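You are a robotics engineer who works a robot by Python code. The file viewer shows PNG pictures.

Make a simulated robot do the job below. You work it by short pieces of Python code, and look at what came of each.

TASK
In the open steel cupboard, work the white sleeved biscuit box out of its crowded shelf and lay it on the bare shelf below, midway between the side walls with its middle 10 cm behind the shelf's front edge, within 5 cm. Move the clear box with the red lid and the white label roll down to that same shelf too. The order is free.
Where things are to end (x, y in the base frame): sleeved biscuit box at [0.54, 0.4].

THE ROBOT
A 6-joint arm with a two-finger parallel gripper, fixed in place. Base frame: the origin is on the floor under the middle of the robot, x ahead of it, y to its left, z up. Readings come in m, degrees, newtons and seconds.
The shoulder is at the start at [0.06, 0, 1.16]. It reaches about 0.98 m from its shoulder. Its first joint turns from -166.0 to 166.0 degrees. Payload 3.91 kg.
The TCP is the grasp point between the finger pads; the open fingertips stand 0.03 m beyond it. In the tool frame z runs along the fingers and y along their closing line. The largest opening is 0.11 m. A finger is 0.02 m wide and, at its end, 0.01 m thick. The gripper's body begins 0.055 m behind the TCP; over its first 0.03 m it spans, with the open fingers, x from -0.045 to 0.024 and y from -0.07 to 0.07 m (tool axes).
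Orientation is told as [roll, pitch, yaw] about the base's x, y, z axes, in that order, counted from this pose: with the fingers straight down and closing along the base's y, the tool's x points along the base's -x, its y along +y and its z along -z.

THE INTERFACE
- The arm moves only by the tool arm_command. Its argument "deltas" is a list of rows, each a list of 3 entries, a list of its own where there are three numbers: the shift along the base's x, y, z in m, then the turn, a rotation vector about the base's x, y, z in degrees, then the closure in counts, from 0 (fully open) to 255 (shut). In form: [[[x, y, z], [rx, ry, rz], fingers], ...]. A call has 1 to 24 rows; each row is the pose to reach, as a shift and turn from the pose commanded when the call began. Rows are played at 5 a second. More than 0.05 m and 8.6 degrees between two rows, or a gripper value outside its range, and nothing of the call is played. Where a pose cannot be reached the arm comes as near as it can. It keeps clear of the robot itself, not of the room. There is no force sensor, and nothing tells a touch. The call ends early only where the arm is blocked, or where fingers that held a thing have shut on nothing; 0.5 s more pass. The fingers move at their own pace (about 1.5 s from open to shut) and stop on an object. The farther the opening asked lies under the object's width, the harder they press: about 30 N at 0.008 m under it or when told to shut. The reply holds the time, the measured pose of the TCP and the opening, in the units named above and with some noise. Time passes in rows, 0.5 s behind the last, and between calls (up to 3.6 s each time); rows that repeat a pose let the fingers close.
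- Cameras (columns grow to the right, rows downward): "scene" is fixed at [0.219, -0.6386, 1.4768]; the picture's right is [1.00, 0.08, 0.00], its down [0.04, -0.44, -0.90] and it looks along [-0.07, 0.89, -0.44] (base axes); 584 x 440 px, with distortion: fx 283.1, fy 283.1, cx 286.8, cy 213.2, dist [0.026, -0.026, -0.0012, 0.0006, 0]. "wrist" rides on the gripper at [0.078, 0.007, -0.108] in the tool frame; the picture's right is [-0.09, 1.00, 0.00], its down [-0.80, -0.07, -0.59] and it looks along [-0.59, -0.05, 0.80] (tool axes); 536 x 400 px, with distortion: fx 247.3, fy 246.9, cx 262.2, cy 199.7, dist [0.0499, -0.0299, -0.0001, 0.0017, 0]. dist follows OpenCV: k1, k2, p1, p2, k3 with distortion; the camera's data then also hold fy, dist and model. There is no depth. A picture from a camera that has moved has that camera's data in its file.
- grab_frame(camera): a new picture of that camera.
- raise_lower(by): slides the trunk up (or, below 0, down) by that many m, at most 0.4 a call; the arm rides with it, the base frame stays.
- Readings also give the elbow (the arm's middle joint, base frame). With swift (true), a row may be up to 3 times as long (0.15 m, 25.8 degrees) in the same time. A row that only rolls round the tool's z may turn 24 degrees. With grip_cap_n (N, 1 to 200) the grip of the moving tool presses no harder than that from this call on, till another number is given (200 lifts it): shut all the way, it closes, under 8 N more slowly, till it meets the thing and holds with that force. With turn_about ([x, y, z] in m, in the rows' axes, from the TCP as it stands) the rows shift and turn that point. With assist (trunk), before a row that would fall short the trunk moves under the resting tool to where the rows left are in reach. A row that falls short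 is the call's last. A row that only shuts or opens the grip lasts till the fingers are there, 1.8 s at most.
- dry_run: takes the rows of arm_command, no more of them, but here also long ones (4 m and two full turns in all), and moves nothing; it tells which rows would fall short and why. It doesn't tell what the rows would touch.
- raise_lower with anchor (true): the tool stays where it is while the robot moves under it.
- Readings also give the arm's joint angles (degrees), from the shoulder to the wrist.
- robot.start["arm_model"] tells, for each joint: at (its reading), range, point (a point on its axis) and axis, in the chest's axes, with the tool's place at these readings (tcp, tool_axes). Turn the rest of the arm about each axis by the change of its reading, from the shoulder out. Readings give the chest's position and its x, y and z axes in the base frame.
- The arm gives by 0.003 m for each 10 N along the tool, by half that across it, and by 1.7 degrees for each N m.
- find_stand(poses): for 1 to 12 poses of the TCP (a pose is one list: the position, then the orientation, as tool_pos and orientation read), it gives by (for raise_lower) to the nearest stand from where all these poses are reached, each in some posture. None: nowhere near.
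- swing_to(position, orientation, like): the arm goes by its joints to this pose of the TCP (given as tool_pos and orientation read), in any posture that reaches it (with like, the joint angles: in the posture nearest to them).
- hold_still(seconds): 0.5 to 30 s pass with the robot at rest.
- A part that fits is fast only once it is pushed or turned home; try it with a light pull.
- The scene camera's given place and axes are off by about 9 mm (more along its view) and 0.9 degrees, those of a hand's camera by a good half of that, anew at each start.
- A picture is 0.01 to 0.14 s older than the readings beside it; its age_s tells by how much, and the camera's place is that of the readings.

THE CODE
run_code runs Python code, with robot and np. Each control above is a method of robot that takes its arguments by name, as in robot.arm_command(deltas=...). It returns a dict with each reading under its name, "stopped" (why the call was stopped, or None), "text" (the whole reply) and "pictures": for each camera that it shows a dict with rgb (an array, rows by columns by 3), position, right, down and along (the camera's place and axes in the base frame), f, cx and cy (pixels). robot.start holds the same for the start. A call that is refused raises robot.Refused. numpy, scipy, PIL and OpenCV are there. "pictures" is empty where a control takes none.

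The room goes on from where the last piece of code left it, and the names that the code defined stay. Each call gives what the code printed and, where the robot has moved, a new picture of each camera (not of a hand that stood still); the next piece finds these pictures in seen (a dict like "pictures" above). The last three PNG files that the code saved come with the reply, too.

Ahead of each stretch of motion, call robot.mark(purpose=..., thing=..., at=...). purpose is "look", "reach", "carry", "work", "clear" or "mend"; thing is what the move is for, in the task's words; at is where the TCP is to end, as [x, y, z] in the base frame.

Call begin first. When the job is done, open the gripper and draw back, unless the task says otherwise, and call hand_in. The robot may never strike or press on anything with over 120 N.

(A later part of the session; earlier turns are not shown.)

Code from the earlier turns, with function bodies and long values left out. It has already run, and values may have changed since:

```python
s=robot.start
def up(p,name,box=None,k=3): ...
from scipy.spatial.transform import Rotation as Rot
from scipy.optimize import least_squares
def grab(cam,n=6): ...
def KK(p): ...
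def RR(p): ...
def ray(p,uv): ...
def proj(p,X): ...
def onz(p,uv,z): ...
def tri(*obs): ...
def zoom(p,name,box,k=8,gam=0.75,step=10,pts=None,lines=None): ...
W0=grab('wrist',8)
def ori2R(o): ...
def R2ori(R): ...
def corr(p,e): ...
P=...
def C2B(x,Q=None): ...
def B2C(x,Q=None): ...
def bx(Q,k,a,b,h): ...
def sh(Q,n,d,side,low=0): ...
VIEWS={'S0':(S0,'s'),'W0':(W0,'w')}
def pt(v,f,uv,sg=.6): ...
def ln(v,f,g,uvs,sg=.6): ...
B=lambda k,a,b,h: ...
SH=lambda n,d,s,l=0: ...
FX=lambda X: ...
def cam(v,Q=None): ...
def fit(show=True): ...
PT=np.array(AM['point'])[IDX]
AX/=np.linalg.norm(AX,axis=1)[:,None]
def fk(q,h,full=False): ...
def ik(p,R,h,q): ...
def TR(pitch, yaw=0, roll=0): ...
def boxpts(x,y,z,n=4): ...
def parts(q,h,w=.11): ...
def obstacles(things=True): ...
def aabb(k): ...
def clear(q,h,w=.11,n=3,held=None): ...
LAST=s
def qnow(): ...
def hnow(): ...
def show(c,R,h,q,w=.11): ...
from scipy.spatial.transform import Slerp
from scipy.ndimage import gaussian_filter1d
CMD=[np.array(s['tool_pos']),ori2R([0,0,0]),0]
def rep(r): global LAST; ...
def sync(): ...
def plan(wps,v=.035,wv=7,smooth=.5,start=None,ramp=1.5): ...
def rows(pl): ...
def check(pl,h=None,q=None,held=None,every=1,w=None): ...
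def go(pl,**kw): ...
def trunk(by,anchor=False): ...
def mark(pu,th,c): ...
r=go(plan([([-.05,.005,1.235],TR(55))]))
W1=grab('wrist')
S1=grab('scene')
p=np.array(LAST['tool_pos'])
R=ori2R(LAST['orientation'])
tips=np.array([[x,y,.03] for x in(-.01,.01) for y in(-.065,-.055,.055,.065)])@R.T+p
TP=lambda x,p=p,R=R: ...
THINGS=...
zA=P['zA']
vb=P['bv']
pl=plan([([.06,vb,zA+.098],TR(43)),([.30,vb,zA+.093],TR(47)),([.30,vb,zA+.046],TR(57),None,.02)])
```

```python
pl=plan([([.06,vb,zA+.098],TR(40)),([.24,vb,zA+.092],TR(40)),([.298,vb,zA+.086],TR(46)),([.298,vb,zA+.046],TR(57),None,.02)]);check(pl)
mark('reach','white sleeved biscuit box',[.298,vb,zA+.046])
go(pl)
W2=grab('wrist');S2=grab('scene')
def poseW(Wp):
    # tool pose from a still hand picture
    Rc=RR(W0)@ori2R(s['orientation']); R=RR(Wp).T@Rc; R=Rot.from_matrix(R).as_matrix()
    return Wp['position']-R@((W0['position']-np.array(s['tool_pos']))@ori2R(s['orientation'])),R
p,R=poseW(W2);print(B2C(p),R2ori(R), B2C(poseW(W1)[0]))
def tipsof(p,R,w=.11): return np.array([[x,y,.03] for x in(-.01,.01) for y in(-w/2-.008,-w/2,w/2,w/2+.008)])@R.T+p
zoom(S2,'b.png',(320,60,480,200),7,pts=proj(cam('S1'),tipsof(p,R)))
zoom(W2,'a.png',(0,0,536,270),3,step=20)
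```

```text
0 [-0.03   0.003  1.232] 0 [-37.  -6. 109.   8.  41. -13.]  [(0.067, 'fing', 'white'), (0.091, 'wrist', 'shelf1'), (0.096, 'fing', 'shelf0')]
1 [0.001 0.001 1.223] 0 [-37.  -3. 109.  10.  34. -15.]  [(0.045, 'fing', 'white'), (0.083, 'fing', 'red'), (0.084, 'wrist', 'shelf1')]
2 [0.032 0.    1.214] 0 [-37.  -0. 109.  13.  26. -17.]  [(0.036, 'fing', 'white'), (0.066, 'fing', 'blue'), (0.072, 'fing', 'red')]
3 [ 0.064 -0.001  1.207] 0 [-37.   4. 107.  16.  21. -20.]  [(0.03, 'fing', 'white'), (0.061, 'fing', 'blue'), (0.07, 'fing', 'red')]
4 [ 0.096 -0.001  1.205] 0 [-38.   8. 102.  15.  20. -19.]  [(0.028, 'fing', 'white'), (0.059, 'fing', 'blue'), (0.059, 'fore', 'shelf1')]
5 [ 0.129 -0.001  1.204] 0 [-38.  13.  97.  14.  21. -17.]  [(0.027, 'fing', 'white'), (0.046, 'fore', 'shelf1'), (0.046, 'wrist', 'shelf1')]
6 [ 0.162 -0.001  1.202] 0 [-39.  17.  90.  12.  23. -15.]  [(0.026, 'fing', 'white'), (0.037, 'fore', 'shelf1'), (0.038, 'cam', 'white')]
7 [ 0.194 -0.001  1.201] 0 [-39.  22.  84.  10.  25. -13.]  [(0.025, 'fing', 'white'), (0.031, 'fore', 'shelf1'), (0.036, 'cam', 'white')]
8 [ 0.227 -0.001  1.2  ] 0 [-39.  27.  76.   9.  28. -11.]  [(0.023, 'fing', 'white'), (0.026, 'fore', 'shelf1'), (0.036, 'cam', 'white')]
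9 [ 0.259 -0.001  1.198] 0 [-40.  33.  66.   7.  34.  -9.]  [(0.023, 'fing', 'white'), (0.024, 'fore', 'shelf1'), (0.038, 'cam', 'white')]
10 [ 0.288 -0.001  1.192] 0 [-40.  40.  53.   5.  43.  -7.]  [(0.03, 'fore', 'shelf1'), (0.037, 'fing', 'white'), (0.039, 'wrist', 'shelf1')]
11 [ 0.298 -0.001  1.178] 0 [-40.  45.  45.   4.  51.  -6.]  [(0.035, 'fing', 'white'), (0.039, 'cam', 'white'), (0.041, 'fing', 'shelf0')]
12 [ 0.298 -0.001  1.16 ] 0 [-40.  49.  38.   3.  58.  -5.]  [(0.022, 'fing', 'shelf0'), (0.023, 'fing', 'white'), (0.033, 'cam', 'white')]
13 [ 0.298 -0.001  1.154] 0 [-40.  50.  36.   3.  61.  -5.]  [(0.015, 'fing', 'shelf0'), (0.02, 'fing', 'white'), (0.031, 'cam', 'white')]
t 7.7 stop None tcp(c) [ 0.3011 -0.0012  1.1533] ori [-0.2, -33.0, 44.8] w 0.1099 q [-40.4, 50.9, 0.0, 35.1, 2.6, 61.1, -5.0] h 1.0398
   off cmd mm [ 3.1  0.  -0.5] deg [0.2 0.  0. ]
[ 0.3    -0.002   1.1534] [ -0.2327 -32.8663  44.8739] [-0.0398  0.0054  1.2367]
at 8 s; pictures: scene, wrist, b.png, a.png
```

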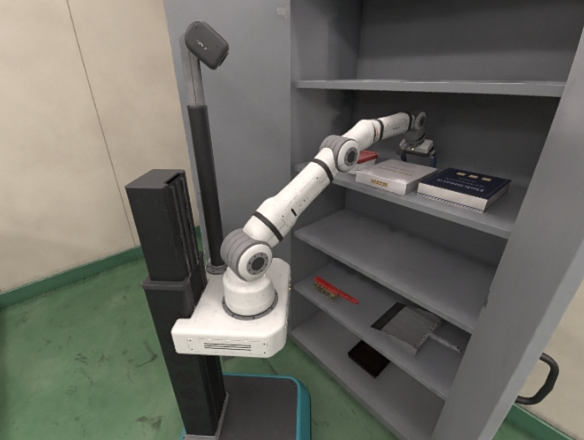

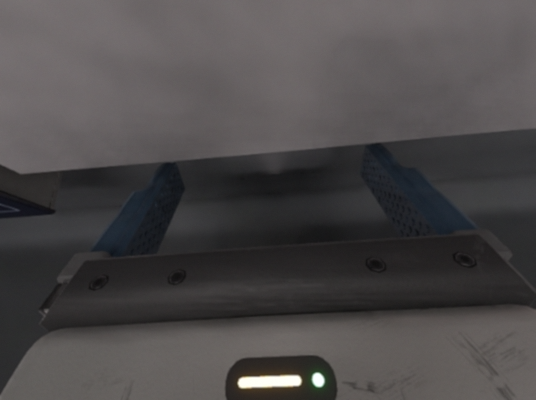

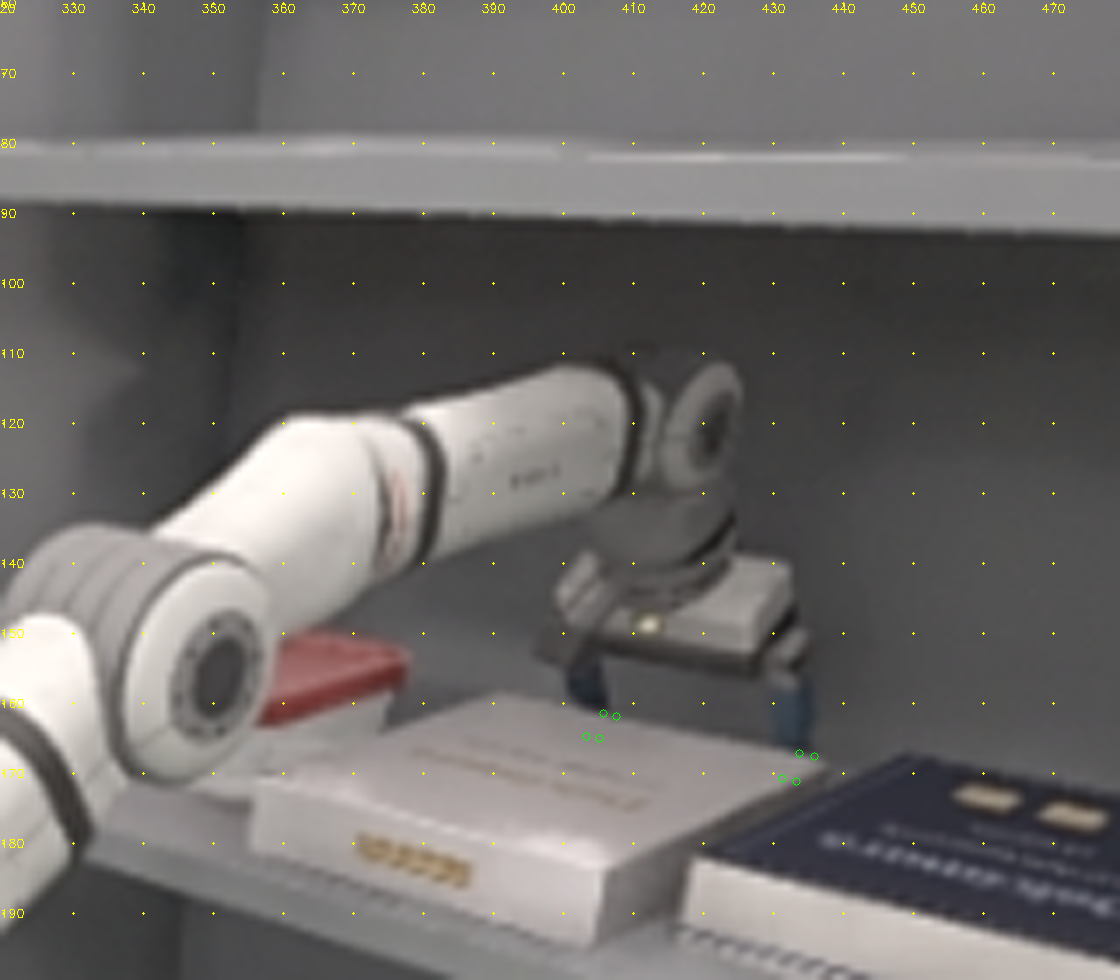

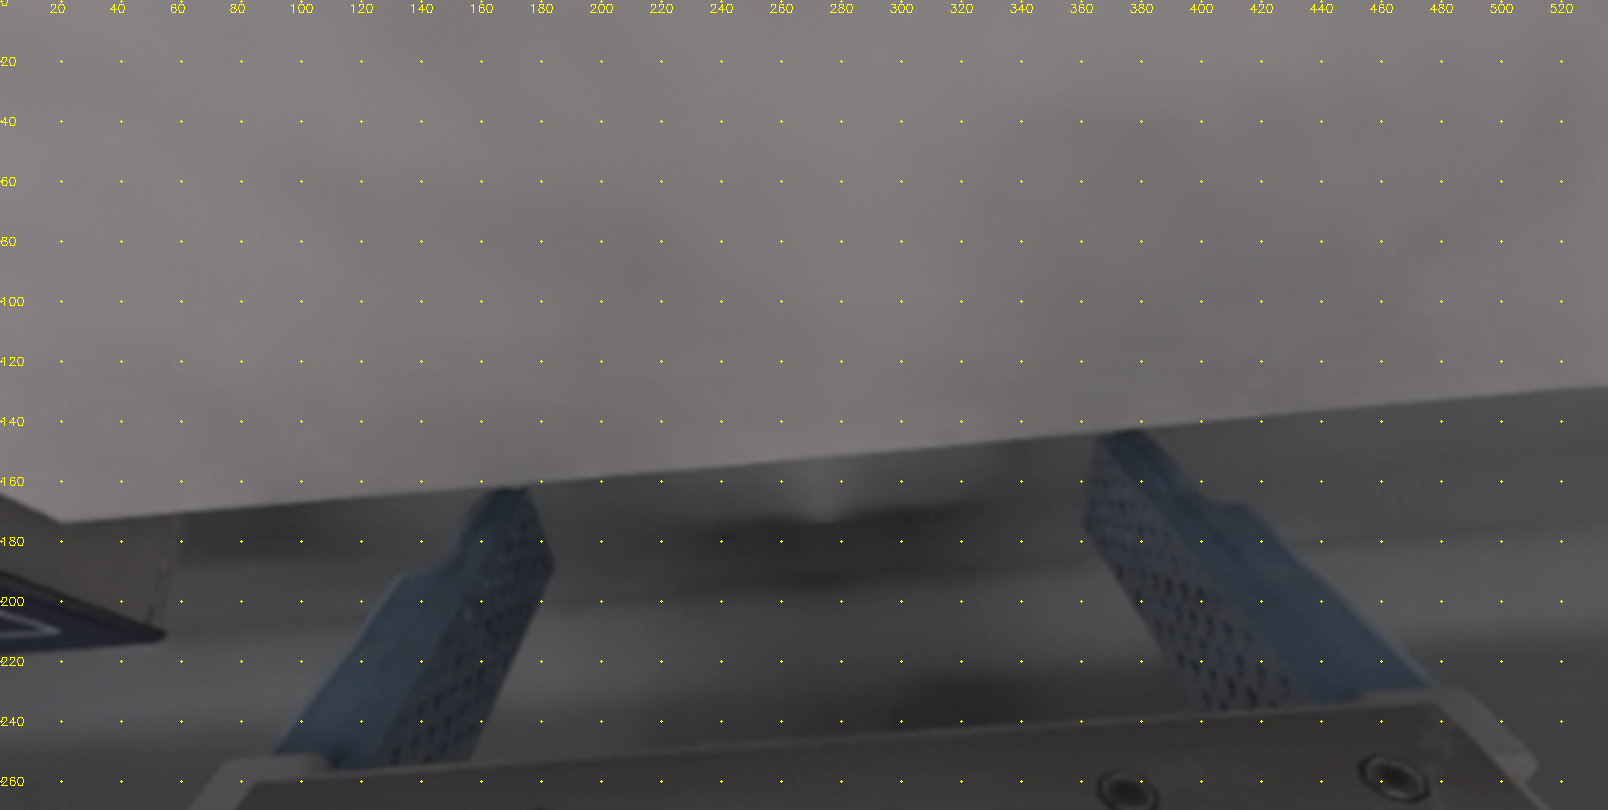

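```python
VIEWS['W2']=(W2,'w')
pt('W2',B('b',1,-1,1),(20.5,173.8),1.5);ln('W2',B('b',1,-1,1),B('b',1,1,1),[(270,152.8),(533,128.3)],1.5);pt('W2',B('c',1,1,1),(55,212),2)
fit();zA=P['zA'];print(B2C(CMD[0]))
c0=B2C(CMD[0]);ue=P['bl']-.076+.0093
mark('work','white sleeved biscuit box',[ue,c0[1],c0[2]])
go(plan([([ue,c0[1],c0[2]],None)],v=.014))
W3=grab('wrist');S3=grab('scene')
def edges(Q,k):
    E=[]
    for a in(-1,1):
        for b in(-1,1): E.append((bx(Q,k,a,b,0),bx(Q,k,a,b,1)))
        for h in(0,1): E+= [(bx(Q,k,a,-1,h),bx(Q,k,a,1,h)),(bx(Q,k,-1,a,h),bx(Q,k,1,a,h))]
    return E
def cc(p,c): return corr(p,np.array([P[c+str(i)] for i in range(6)]))
Q=dict(P,bu=P['bl']/2-.076)
zoom(cc(S3,'s'),'b.png',(310,80,470,220),7,lines=edges(Q,'b'))
zoom(cc(W3,'w'),'a.png',(0,0,536,270),3,step=20,lines=edges(Q,'b'))
```

```text
cost 32.57179791836816
ox 0.4595(0.0014), oy 0.3232(0.0019), yaw 0.7804(0.0033), W 0.8383(0.0049), D 0.4047(0.0093), zA 1.1070(0.0011), dz 0.3438(0.0019), th 0.0233(0.0007), bu 0.1429(0.0007), bv -0.0021(0.0020), byaw 0.0004(0.0029), bl 0.2397(0.0008), bw 0.1976(0.0011), bh 0.0418(0.0006), cu 0.1831(0.0013), cv -0.2203(0.0024), cyaw 0.0075(0.0042), cl 0.2402(0.0015), cw 0.1969(0.0015), ch 0.0439(0.0009), s0 0.0001(0.0029), s1 -0.0002(0.0028), s2 0.0088(0.0040), s3 -0.0035(0.0023), s4 -0.0109(0.0025), s5 -0.0183(0.0027), w0 -0.0056(0.0005), w1 -0.0013(0.0005), w2 0.0049(0.0008), w3 -0.0017(0.0019), w4 -0.0041(0.0021), w5 -0.0121(0.0020)
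('p', 'W0', (297.5, 227), array([0.4, 2.6]))
('l', 'W1', (466, 0), array([-1.5]))
('p', 'W1', (364.8, 145), array([-1.6, -1.4]))
('p', 'W1', (360.3, 173.5), array([-1.9,  0.2]))
('p', 'W2', (20.5, 173.8), array([-0.5,  1.7]))
('p', 'W2', (55, 212), array([-0.8,  1.9]))
[ 0.2977 -0.0017  1.1538]
t 10.2 stop None tcp(c) [ 0.173  -0.0017  1.1529] ori [-0.2, -33.0, 44.9] w 0.1099 q [-39.4, 25.8, 0.0, 79.1, 4.1, 42.3, -7.6] h 1.0398
   off cmd mm [ 0.   0.1 -0.9] deg [ 0.2 -0.  -0.1]
at 10 s; pictures: scene, wrist, b.png, a.png
```

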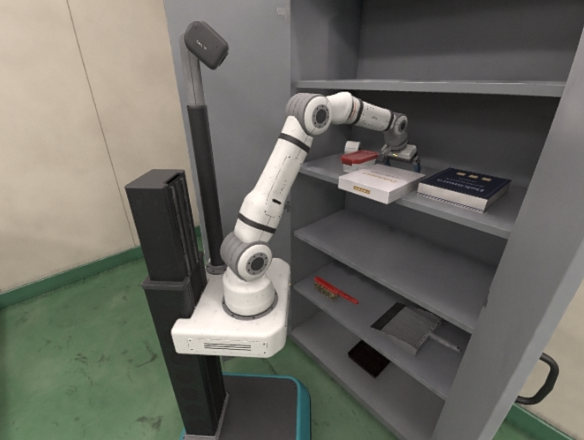

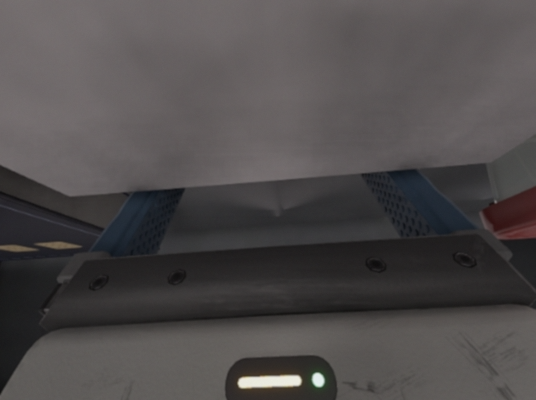

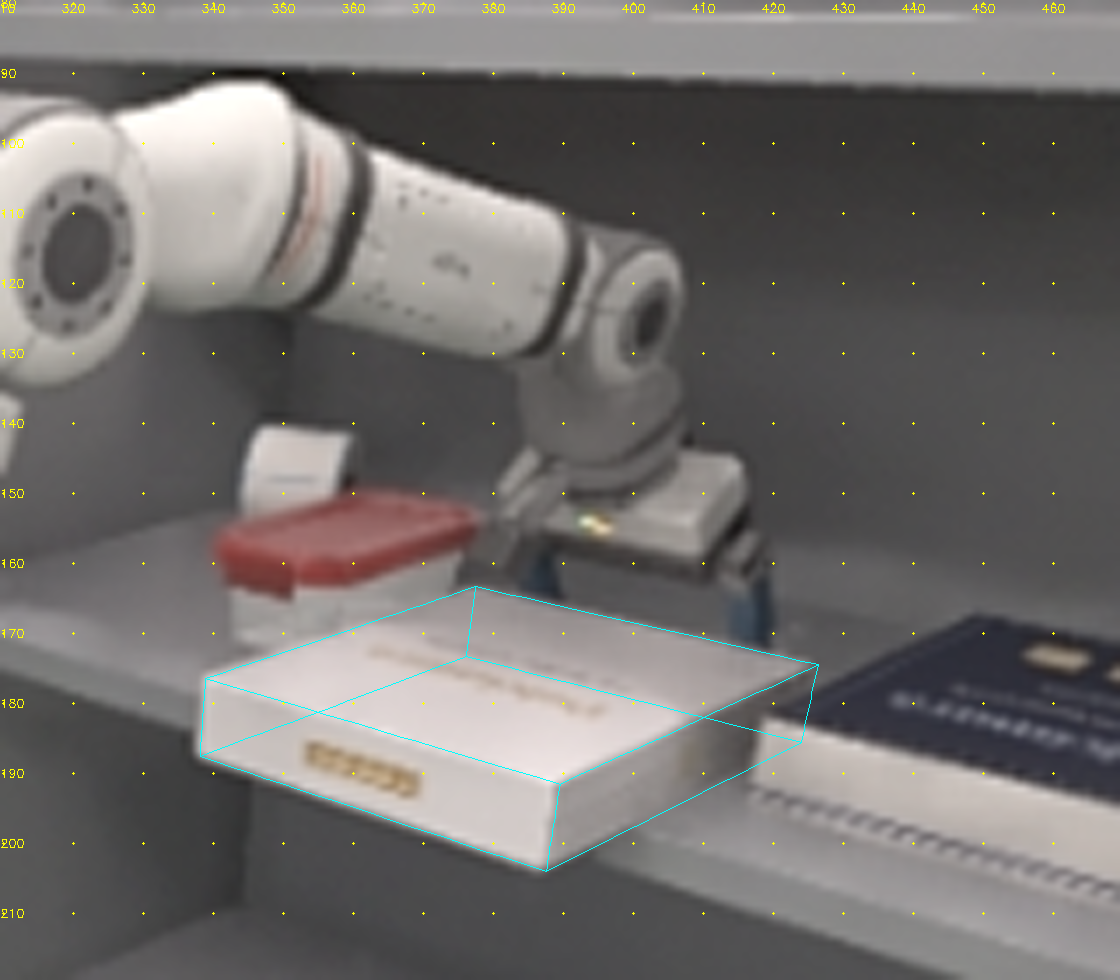

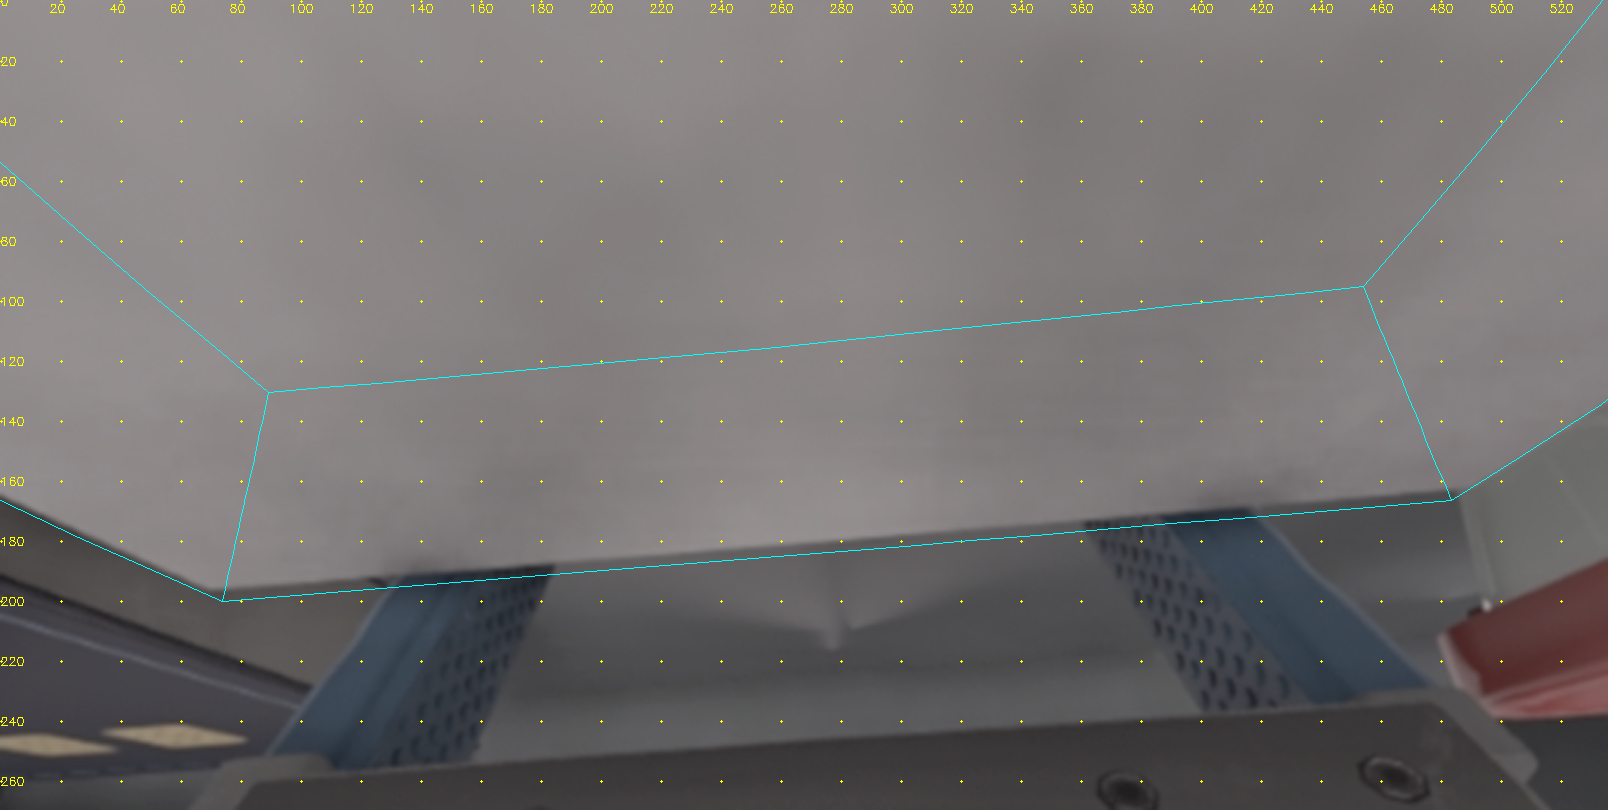

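```python
BU=P['bl']/2-.077;THINGS['white']=([-.077,-.101,zA],[.163,.097,zA+.042]);zB=zA-P['dz']
def fs(lst):
    r=robot.find_stand(poses=[[float(a) for a in list(C2B(c))+list(R2ori(R))] for c,R in lst]);return r['text']
print('mast',onz(cam('S1'),(216,270),1.04-.16),onz(cam('S0'),(211,238),1.0))
print('shoulder',B2C([.06,0,1]))
for c,R in [([-.047,0,zA+.021],TR(0,0,-90)),([-.125,0,zA+.021],TR(0,0,-90)),([-.16,0,zA+.021],TR(0,0,-90)),([-.235,0,zA+.021],TR(0,0,-90)),([-.235,.035,zA+.021],TR(0,-20,-90)),([-.235,.1,zA+.021],TR(0,0,-90)),([-.235,-.2,zA+.021],TR(0,0,-90)),([-.04,0,zB+.021],TR(0,0,-90)),([-.11,0,zB+.021],TR(0,0,-90)),([-.11,.035,zB+.021],TR(0,-20,-90))]:
    print(np.round(c,3),np.round(R2ori(R)),fs([(c,R)]))
def dry(wps): return robot.dry_run(deltas=rows([[C2B(c),R,0] for c,R in wps]))['text']
for v in (-.2,-.1,0,.06,.12):
    print(v,dry([([.1,0,1.22],TR(45)),([-.05,v,1.4],TR(30))]+[([u,v,1.42],TR(25)) for u in np.arange(-.08,-.3,-.02)]))
```

```text
mast [-0.079   0.1351  0.88  ] [-0.0839  0.1457  1.    ]
shoulder [-0.5113  0.0514  1.    ]
[-0.047  0.     1.128] [-90.   0. 135.] by: -0.1
[-0.125  0.     1.128] [-90.   0. 135.] by: None
[-0.16   0.     1.128] [-90.   0. 135.] by: None
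[-0.235  0.     1.128] [-90.   0. 135.] by: None
[-0.235  0.035  1.128] [-90.  -0. 115.] by: -0.2
[-0.235  0.1    1.128] [-90.   0. 135.] by: -0.2
[-0.235 -0.2    1.128] [-90.   0. 135.] by: -0.1
[-0.04   0.     0.784] [-90.   0. 135.] by: 0.0
[-0.11   0.     0.784] [-90.   0. 135.] by: None
[-0.11   0.035  0.784] [-90.  -0. 115.] by: None
-0.2 every row is in reach
-0.1 would fall short: row 10, 11, 12, 13 (row 10: the arm would meet the robot's body; short by 0.013 m and 0.0 degrees; the last pose is in reach with the trunk moved by -0.2 m; with assist the robot looks for a place from which the rows are in reach)
0 would fall short: row 8, 9, 10, 11, 12, 13 (row 8: the arm would meet the robot's body; short by 0.019 m and 0.0 degrees; the last pose is in reach with the trunk moved by -0.25 m; with assist the robot looks for a place from which the rows are in reach)
0.06 every row is in reach
0.12 would fall short: row 12, 13 (row 12: the arm would meet the robot's body; short by 0.021 m and 0.0 degrees; the last pose is in reach with the trunk moved by 0.05 m; with assist the robot looks for a place from which the rows are in reach)
at 10 s; pictures: scene, wrist
```

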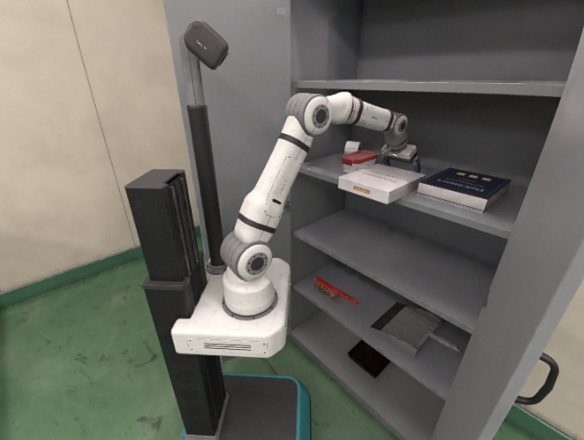

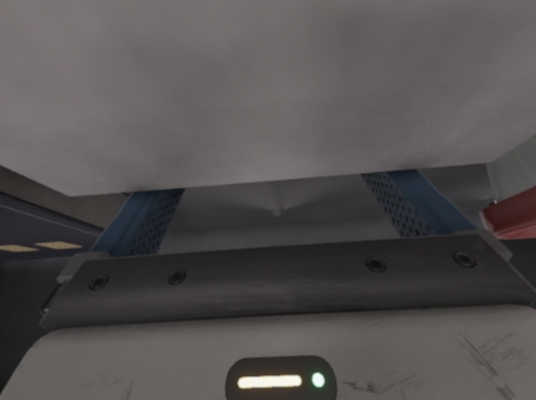

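```python
for v,uvs in [('S0',[(118.5,160.5),(158,160),(180,148),(148,146.5)]),('S1',[(126,187),(164,187),(185,171.5),(152,170)])]:
    z=least_squares(lambda z:sum(onz(cam(v),uv,z[0])[1] for uv in uvs),[1.3]).x[0];print(v,[onz(cam(v),uv,z) for uv in uvs])
import re,time
def dryq(qs,h=1.0398): return robot.dry_run(deltas=rows([[*fk(np.array(q,float),h),0] for q in qs]))['text']
t0=time.time()
for j1 in (40,20,0,-15,-25,-35,-45,-55,-65,-80):
    j2s=list(range(-10,-72,-3))
    t=dryq([[-39,0,95,0,40,0],[j1,-5,110,0,40,0]]+[[j1,j2,120,0,40,0] for j2 in j2s])
    m=re.search(r'\(row (\d+)',t);print(j1,j2s[int(m.group(1))-3] if m else None,t[-200:] if j1==0 else t[t.find('('):][:90])
print(time.time()-t0)
zoom(S3,'a.png',(90,0,330,440),3,step=20)
```

```text
S0 [array([-0.177 , -0.0637,  1.3136]), array([-0.0942, -0.0571,  1.3136]), array([-0.0918,  0.0534,  1.3136]), array([-0.1805,  0.0674,  1.3136])]
S1 [array([-0.1784, -0.0612,  1.253 ]), array([-0.0934, -0.0579,  1.253 ]), array([-0.0904,  0.0548,  1.253 ]), array([-0.1824,  0.0644,  1.253 ])]
40 -25 (row 8: the arm would meet the robot's body; short by 0.016 m and 2.0 degrees; no clear po
20 -34 (row 11: the arm would meet the robot's body; short by 0.022 m and 3.0 degrees; no clear p
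0 -31  clear posture reaches the last pose from here; it does with the tool turned by [0.0, 21.0, 21.0] degrees about the base axes; with assist the robot looks for a place from which the rows are in reach)
-15 -31 (row 10: the arm would meet the robot's body; short by 0.004 m and 1.0 degrees; no clear p
-25 -34 (row 11: the arm would meet the robot's body; short by 0.016 m and 2.0 degrees; no clear p
-35 -37 (row 12: the arm would meet the robot's body; short by 0.014 m and 2.0 degrees; no clear p
-45 None h
-55 None h
-65 None h
-80 -70 (row 23: the arm would meet the robot's body; short by 0.022 m and 3.0 degrees; the last p
5.408396005630493
at 10 s; pictures: scene, wrist, a.png
```

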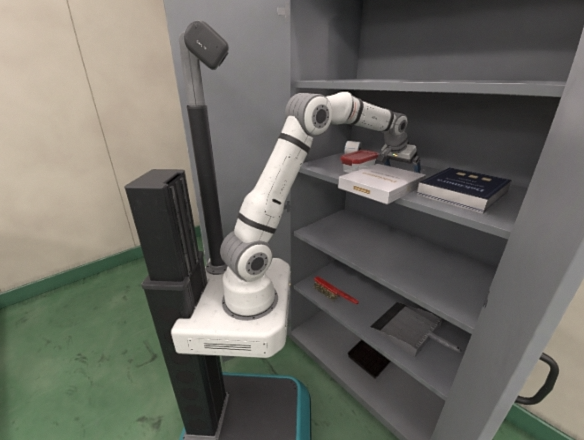

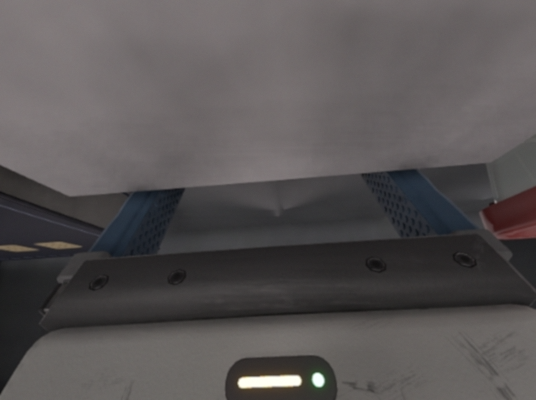

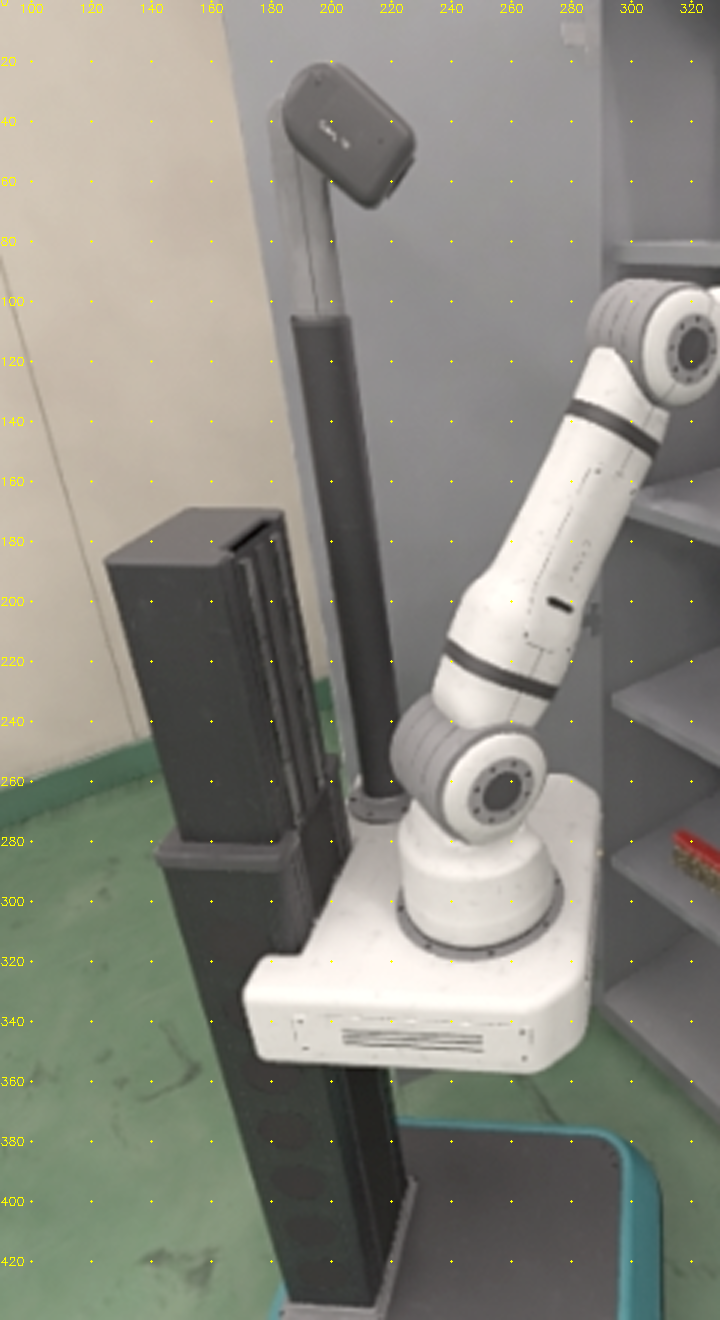

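```python
def selfclear(q,h):
    p,R,Ts=fk(q,h,True);T=lambda i,x:np.array(x)@Ts[i][0].T+Ts[i][1]
    out=[]
    for X,r in [(T(1,np.linspace(PT[1],PT[2],15)),.036),(T(1,[PT[2]]),.06),(T(2,np.linspace(PT[4],PT[4]-AX[3]*.3,12)),.045)]:
        d=np.maximum(np.array([-.18,-.06,0])-X,X-np.array([-.092,.06,1.253+(h-1.04)/2]));out.append(np.linalg.norm(np.maximum(d,0),axis=1).min()-r)
        out.append(np.linalg.norm(X[:,:2]-[-.08,.14],axis=1).min()-r-.025)
    return round(float(min(out)),3)
def check(pl,h=None,q=None,held=None,every=1,w=None):
    h=h or hnow();q=qnow() if q is None else np.array(q,float)
    for i,(p,R,g) in enumerate(pl):
        q,e=ik(p,R,h,q)
        if i%every==0 or i==len(pl)-1 or e>.004: print(i,np.round(B2C(p),3),g,np.round(q).astype(int),'ERR %.3f'%e if e>.004 else '','self',selfclear(q,h),' '.join('%s-%s %.3f'%(a,b,d) for d,a,b in clear(q,h,w or .11*(1-g/255),3,held)))
    return q
RP=TR(0,-20,-90);zg=zA+.021;gp=np.array([-.049,.0315,zg])
pl1=plan([([.183,0,zA+.094],TR(43),None,.025),([.06,.005,zA+.11],TR(40,-8,-5)),([-.06,.03,zA+.18],TR(25,-18,-40)),([-.135,.05,zg+.24],RP)],wv=7.5)
q=check(pl1);print(robot.dry_run(deltas=rows(pl1))['text'])
st=[pl1[-1][0]-[0,0,.24],RP,0];print(selfclear(q,.8))
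pl2=plan([(gp,RP)],v=.02,start=st);q=check(pl2,.8,q,every=2)
HELD=(C2B(boxpts((-.077,.163),(-.101,.097),(zA,zA+.042),6))-C2B(gp))@RP
wh=THINGS.pop('white')
pl3=plan([(gp+[-.01,0,.015],RP),([-.25,.04,zg+.015],RP)],v=.025,start=pl2[-1]);q=check(pl3,.8,q,HELD,every=2,w=.042)
st=[pl3[-1][0]-[0,0,.22],RP,0];print(selfclear(q,.58))
pl4=plan([([-.12,.035,zB+.1],RP),([-.042,.0335,zB+.045],RP),([-.042,.0335,zB+.021],RP)],v=.025,start=st);q=check(pl4,.58,q,HELD,every=2,w=.042)
pl5=plan([([-.03,-.045,zB+.012],RP),([.02,-.045,zB+.012],RP),([-.08,.02,zB+.015],RP)],v=.025,start=pl4[-1]);q=check(pl5,.58,q)
THINGS['white']=wh
```

```text
0 [ 0.175 -0.001  1.162] 0 [-39  25  80   5  40  -8]  self 0.116 fing-white 0.009 fing-shelf0 0.025 fore-shelf1 0.032
1 [ 0.179 -0.001  1.185] 0 [-39  22  83   7  33 -10]  self 0.116 fing-white 0.027 fore-shelf1 0.027 cam-white 0.040
2 [0.168 0.001 1.201] 0 [-40  19  87   7  28  -9]  self 0.116 fore-shelf1 0.028 fing-white 0.031 wrist-shelf1 0.036
3 [0.136 0.002 1.207] 0 [-40  14  94   3  24  -6]  self 0.116 fing-white 0.029 fore-shelf1 0.035 wrist-shelf1 0.035
4 [0.102 0.003 1.212] 0 [-41   9 100  -2  22  -1]  self 0.116 fing-white 0.032 fore-shelf1 0.046 wrist-shelf1 0.046
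5 [0.069 0.005 1.217] 0 [-41   4 106  -9  21   6]  self 0.116 fing-white 0.036 cam-white 0.053 fore-shelf1 0.067
6 [0.04  0.009 1.229] 0 [-43  -1 110 -20  20  13]  self 0.116 fing-white 0.043 cam-white 0.064 fing-red 0.068
7 [0.014 0.015 1.244] 0 [-45  -6 114 -34  21  20]  self 0.113 fing-white 0.052 fing-red 0.075 cam-white 0.083
8 [-0.012  0.02   1.259] 0 [-47 -10 117 -46  22  26]  self 0.104 fing-white 0.061 body-shelf1 0.083 fing-red 0.089
9 [-0.038  0.025  1.274] 0 [-50 -15 121 -56  24  30]  self 0.093 fing-white 0.071 body-shelf1 0.084 body-white 0.101
10 [-0.059  0.03   1.288] 0 [-52 -18 123 -64  26  32]  self 0.085 fing-white 0.080 body-shelf1 0.093 fing-shelf1 0.107
11 [-0.071  0.033  1.299] 0 [-55 -20 124 -71  29  33]  self 0.082 fing-white 0.087 fing-shelf1 0.095 body-shelf1 0.101
12 [-0.082  0.036  1.31 ] 0 [-57 -22 126 -78  32  32]  self 0.081 fing-shelf1 0.085 fing-white 0.095 body-shelf1 0.109
13 [-0.092  0.038  1.321] 0 [-59 -24 127 -83  35  30]  self 0.079 fing-shelf1 0.079 fing-white 0.104 body-shelf1 0.120
14 [-0.102  0.041  1.332] 0 [-61 -25 128 -88  37  28]  self 0.078 fing-shelf1 0.078 fing-white 0.113 body-shelf1 0.131
15 [-0.112  0.044  1.343] 0 [-63 -27 129 -93  39  25]  self 0.078 fing-shelf1 0.082 fing-white 0.125 body-shelf1 0.143
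16 [-0.122  0.046  1.354] 0 [-64 -29 131 -97  41  22]  self 0.078 fing-shelf1 0.089 fing-white 0.137 body-shelf1 0.155
17 [-0.132  0.049  1.364] 0 [ -65  -30  132 -101   42   18]  self 0.078 fing-shelf1 0.100 fing-white 0.151 body-shelf1 0.167
18 [-0.135  0.05   1.368] 0 [ -65  -31  132 -103   42   17]  self 0.078 fing-shelf1 0.103 fing-white 0.155 body-shelf1 0.171
every row is in reach
0.069
0 [-0.129  0.049  1.128] 0 [ -64  -30  132 -104   41   18]  self 0.065 fing-white 0.040 body-white 0.089 fing-shelf0 0.098
2 [-0.092  0.041  1.128] 0 [ -59  -25  129 -109   37   23]  self 0.051 fing-white 0.034 body-white 0.052 fing-shelf0 0.061
4 [-0.055  0.033  1.128] 0 [ -56  -20  125 -114   34   28]  self 0.054 body-white 0.015 fing-shelf0 0.026 fing-white 0.034
5 [-0.049  0.031  1.128] 0 [ -55  -19  124 -114   34   29]  self 0.056 body-white 0.009 fing-shelf0 0.020 fing-white 0.034
0 [-0.054  0.032  1.134] 0 [ -55  -20  124 -113   34   27]  self 0.054 held-shelf0 0.006 held-blue 0.020 fing-shelf0 0.022
2 [-0.097  0.033  1.143] 0 [ -58  -26  127 -106   35   19]  self 0.047 held-shelf0 0.015 held-blue 0.022 held-red 0.036
4 [-0.145  0.035  1.143] 0 [ -62  -34  131 -100   38   12]  self 0.067 held-shelf0 0.015 held-blue 0.024 held-red 0.034
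6 [-0.194  0.037  1.143] 0 [-69 -41 134 -93  44   5]  self 0.078 held-shelf0 0.015 held-blue 0.051 held-red 0.057
8 [-0.242  0.04   1.143] 0 [-82 -48 137 -89  57  -2]  self 0.09 held-shelf0 0.034 held-blue 0.097 held-red 0.100
9 [-0.25   0.04   1.143] 0 [-85 -49 137 -89  61  -3]  self 0.086 held-shelf0 0.041 held-blue 0.105 held-red 0.107
0.086
0 [-0.243  0.04   0.92 ] 0 [-83 -48 137 -89  58  -1]  self 0.089 held-shelf-1 0.139 held-shelf0 0.146 held-red 0.188
2 [-0.202  0.038  0.901] 0 [-71 -43 138 -95  46   8]  self 0.079 held-shelf-1 0.117 held-shelf0 0.162 held-red 0.189
4 [-0.161  0.037  0.882] 0 [ -64  -36  138 -105   41   20]  self 0.066 held-shelf-1 0.098 fing-shelf-1 0.156 held-shelf0 0.180
6 [-0.121  0.035  0.863] 0 [ -60  -28  138 -115   40   31]  self 0.046 held-shelf-1 0.079 fing-shelf-1 0.112 body-shelf-1 0.160
8 [-0.084  0.034  0.838] 0 [ -57  -21  137 -124   41   42]  self 0.039 held-shelf-1 0.053 fing-shelf-1 0.067 body-shelf-1 0.120
10 [-0.049  0.034  0.811] 0 [ -56  -14  136 -132   44   51]  self 0.06 fing-shelf-1 0.023 held-shelf-1 0.026 body-shelf-1 0.085
12 [-0.042  0.033  0.784] 0 [ -55  -10  138 -136   47   57]  self 0.073 held-shelf-1 -0.000 fing-shelf-1 0.010 body-shelf-1 0.078
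0 [-0.041  0.026  0.783] 0 [ -54  -10  138 -138   46   58]  self 0.072 fing-shelf-1 0.015 body-shelf-1 0.077 wrist-shelf-1 0.114
1 [-0.037  0.003  0.781] 0 [ -49  -10  138 -144   44   62]  self 0.071 fing-shelf-1 0.015 body-shelf-1 0.074 wrist-shelf-1 0.110
2 [-0.034 -0.02   0.778] 0 [ -44   -9  138 -150   43   67]  self 0.073 fing-shelf-1 0.017 body-shelf-1 0.070 wrist-shelf-1 0.107
3 [-0.027 -0.039  0.776] 0 [ -41   -8  137 -156   42   71]  self 0.079 fing-shelf-1 0.019 body-shelf-1 0.063 wrist-shelf-1 0.100
4 [-0.009 -0.045  0.775] 0 [ -40   -5  135 -157   42   72]  self 0.094 fing-shelf-1 0.020 body-shelf-1 0.045 wrist-shelf-1 0.081
5 [ 0.01  -0.043  0.775] 0 [ -40   -3  132 -156   42   72]  self 0.107 fing-shelf-1 0.020 body-shelf-1 0.027 wrist-shelf-1 0.063
6 [ 0.004 -0.035  0.776] 0 [ -42   -3  133 -154   42   70]  self 0.102 fing-shelf-1 0.019 body-shelf-1 0.032 wrist-shelf-1 0.069
7 [-0.015 -0.022  0.776] 0 [ -44   -6  136 -151   43   68]  self 0.088 fing-shelf-1 0.019 body-shelf-1 0.051 wrist-shelf-1 0.088
8 [-0.034 -0.01   0.777] 0 [ -47   -9  138 -148   44   65]  self 0.074 fing-shelf-1 0.018 body-shelf-1 0.071 wrist-shelf-1 0.107
9 [-0.054  0.003  0.777] 0 [ -49  -12  141 -144   45   62]  self 0.062 fing-shelf-1 0.028 body-shelf-1 0.090 wrist-shelf-1 0.127
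10 [-0.073  0.016  0.778] 0 [ -53  -15  143 -139   46   59]  self 0.051 fing-shelf-1 0.045 body-shelf-1 0.110 wrist-shelf-1 0.146
11 [-0.08   0.02   0.778] 0 [ -54  -16  144 -138   46   58]  self 0.049 fing-shelf-1 0.051 body-shelf-1 0.116 wrist-shelf-1 0.153
at 10 s; pictures: scene, wrist
```

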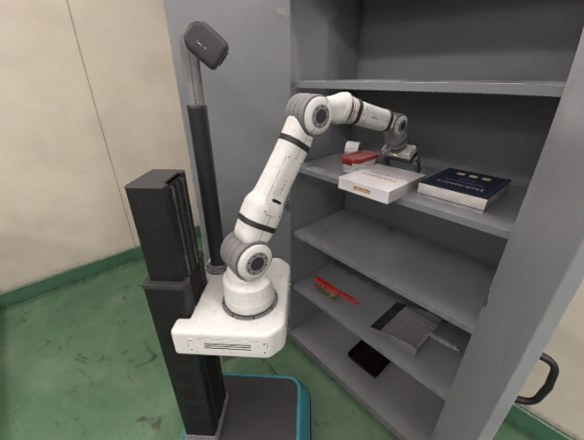

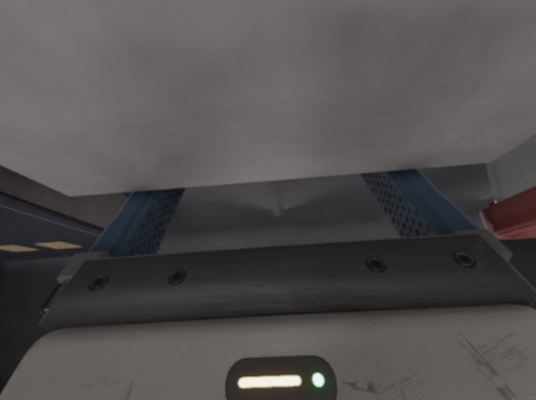

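```python
mark('reach','white sleeved biscuit box',gp)
go(pl1)
W4=grab('wrist');S4=grab('scene')
assert np.linalg.norm(np.array(LAST['tool_pos'])-CMD[0])<.008 and qnow()[0]<-60
trunk(-.24)
W5=grab('wrist');S5=grab('scene')
Q=dict(P,bu=BU)
def shl(n): return [(sh(P,n,0,1,l),sh(P,n,0,-1,l)) for l in(0,1)]+[(sh(P,n,0,k),sh(P,n,1,k)) for k in(1,-1)]+[(sh(P,n,1,1),sh(P,n,1,-1))]
zoom(cc(W4,'w'),'a.png',(0,0,536,400),3,step=20,lines=edges(Q,'b')+shl(0)+shl(1))
zoom(cc(W5,'w'),'b.png',(0,0,536,400),3,step=20,lines=edges(Q,'b')+shl(0)+shl(-1))
```

```text
t 14.4 stop None tcp(c) [-0.1331  0.0528  1.3679] ori [-90.1, 0.1, 114.7] w 0.1099 q [-65.3, -30.6, 0.0, 131.8, -102.8, 41.9, 16.8] h 1.0398
   off cmd mm [ 1.9  2.8 -0.1] deg [ 0.1  0.  -0.1]
t 17.9 stop None tcp(c) [-0.1326  0.0524  1.1278] ori [-90.1, 0.1, 114.7] w 0.1099 q [-65.4, -30.7, 0.0, 131.9, -102.8, 42.0, 16.9] h 0.7989
   off cmd mm [2.4 2.4 0.7] deg [ 0.1  0.  -0.1]
at 18 s; pictures: scene, wrist, a.png, b.png
```

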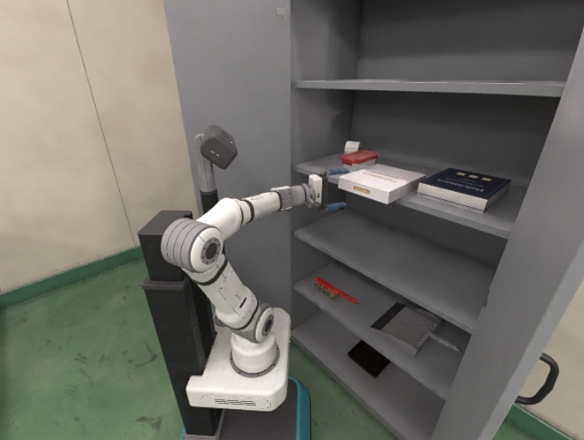

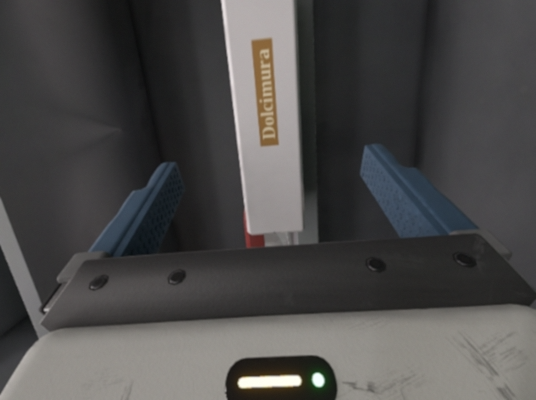

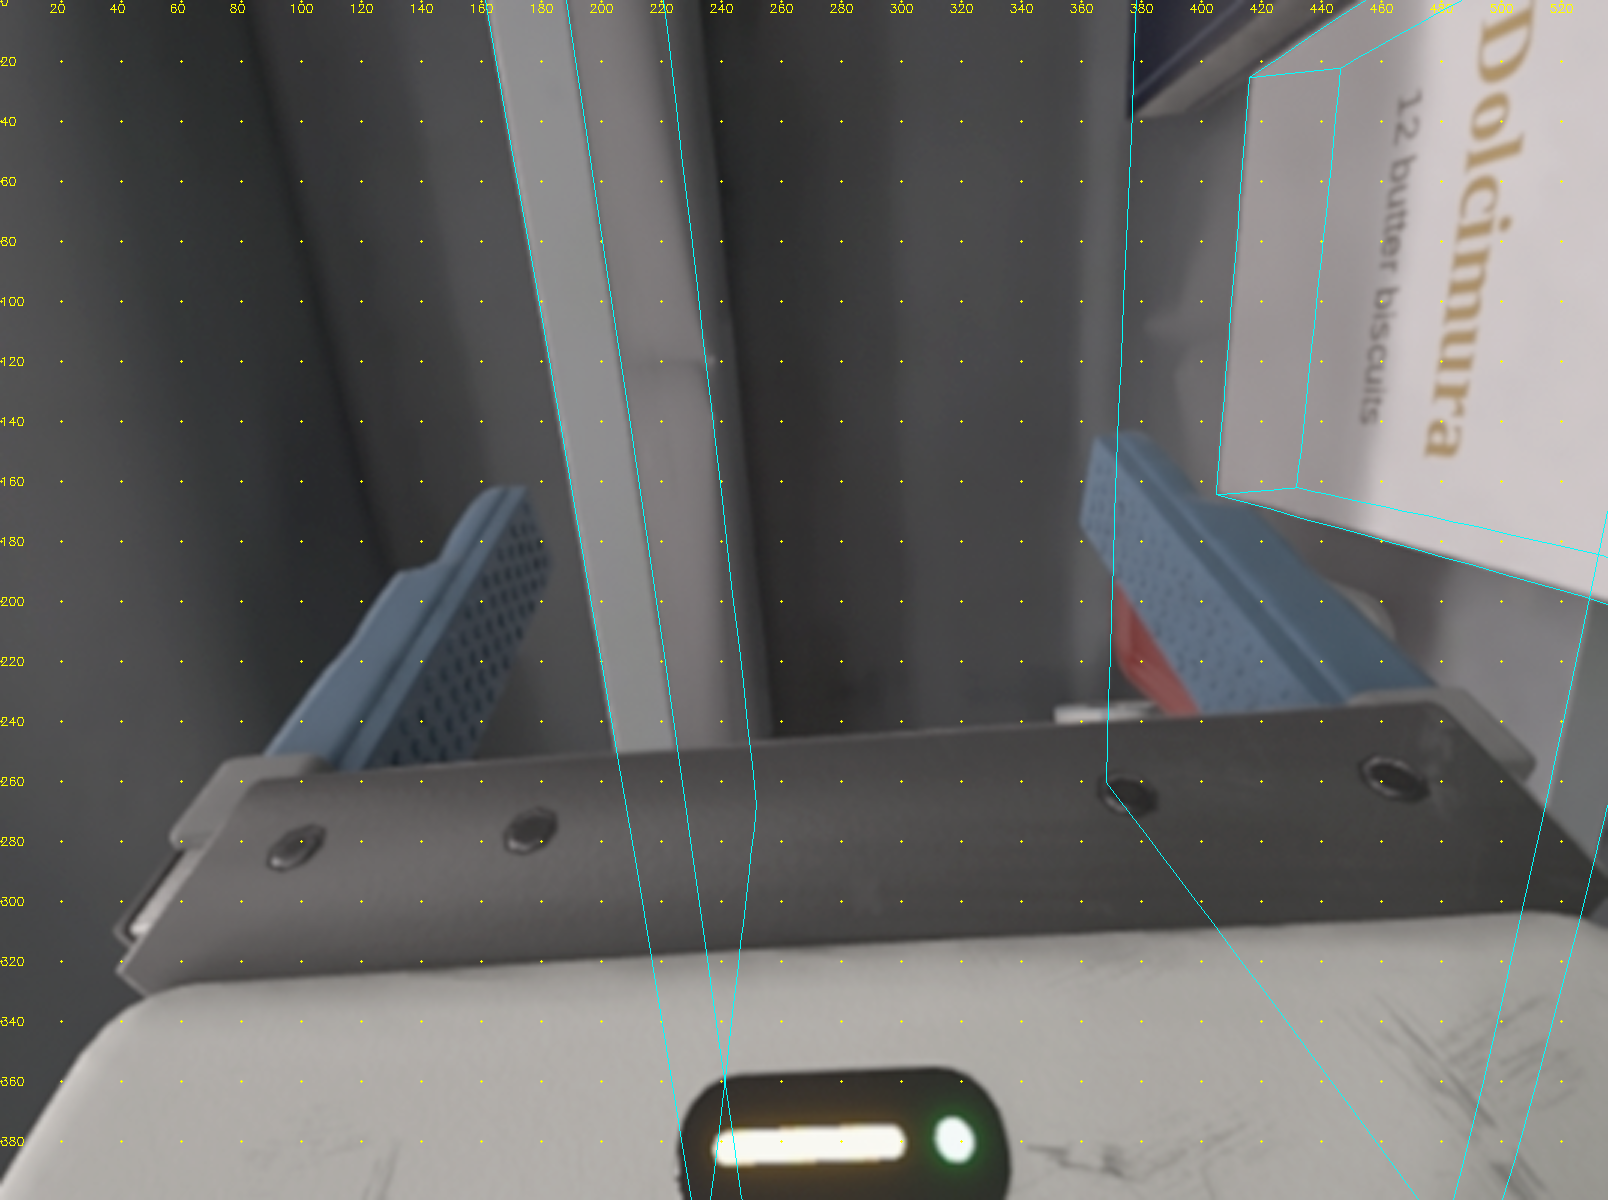

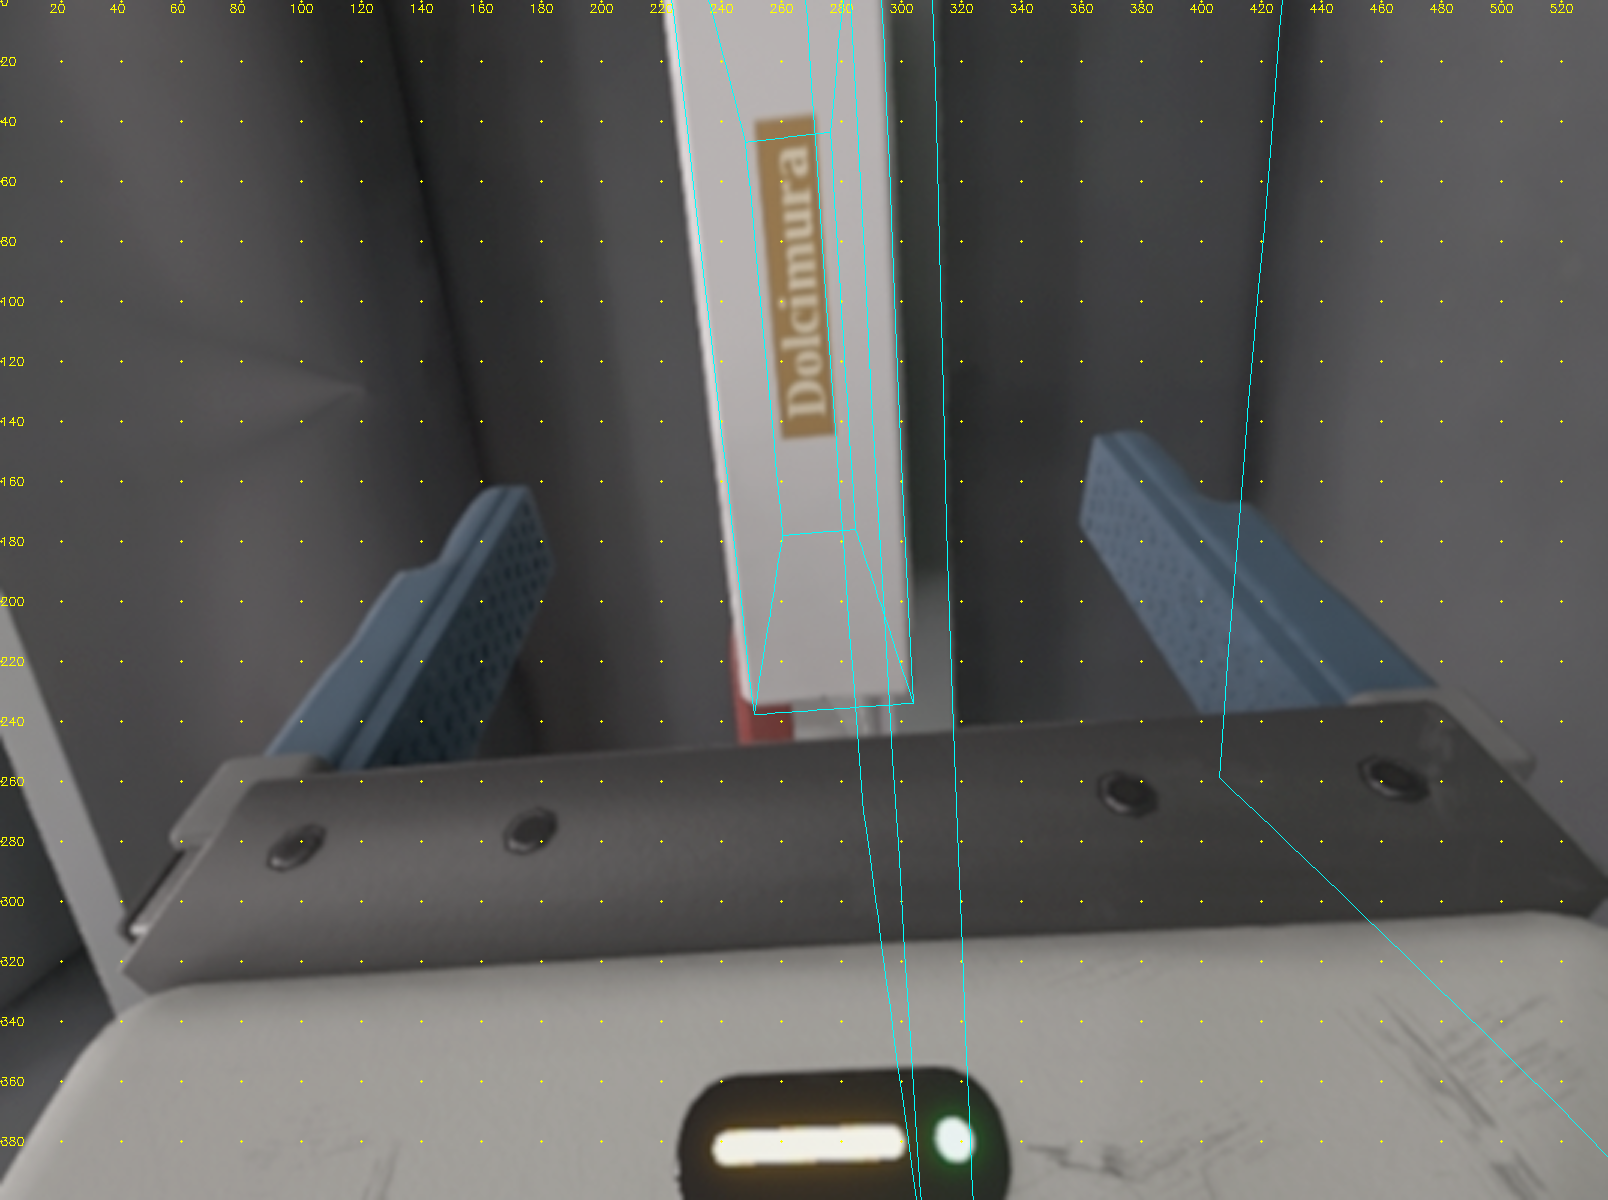

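```python
gp=np.array([-.050,.030,zg+.002])
mark('reach','white sleeved biscuit box',gp)
pl=plan([(gp,RP,90)],v=.02);pl.append([pl[-1][0],pl[-1][1],255])
go(pl)
W6=grab('wrist');S6=grab('scene')
zoom(cc(S6,'s'),'b.png',(290,110,470,240),7,lines=edges(Q,'b'))
```

```text
t 21.2 stop None tcp(c) [-0.0473  0.031   1.1312] ori [-89.9, -0.1, 114.8] w 0.0445 q [-55.0, -18.6, 0.0, 123.6, -113.7, 33.4, 27.9] h 0.7988
   off cmd mm [2.7 1.  1.2] deg [-0.1 -0.1  0.1]
at 21 s; pictures: scene, wrist, b.png
```

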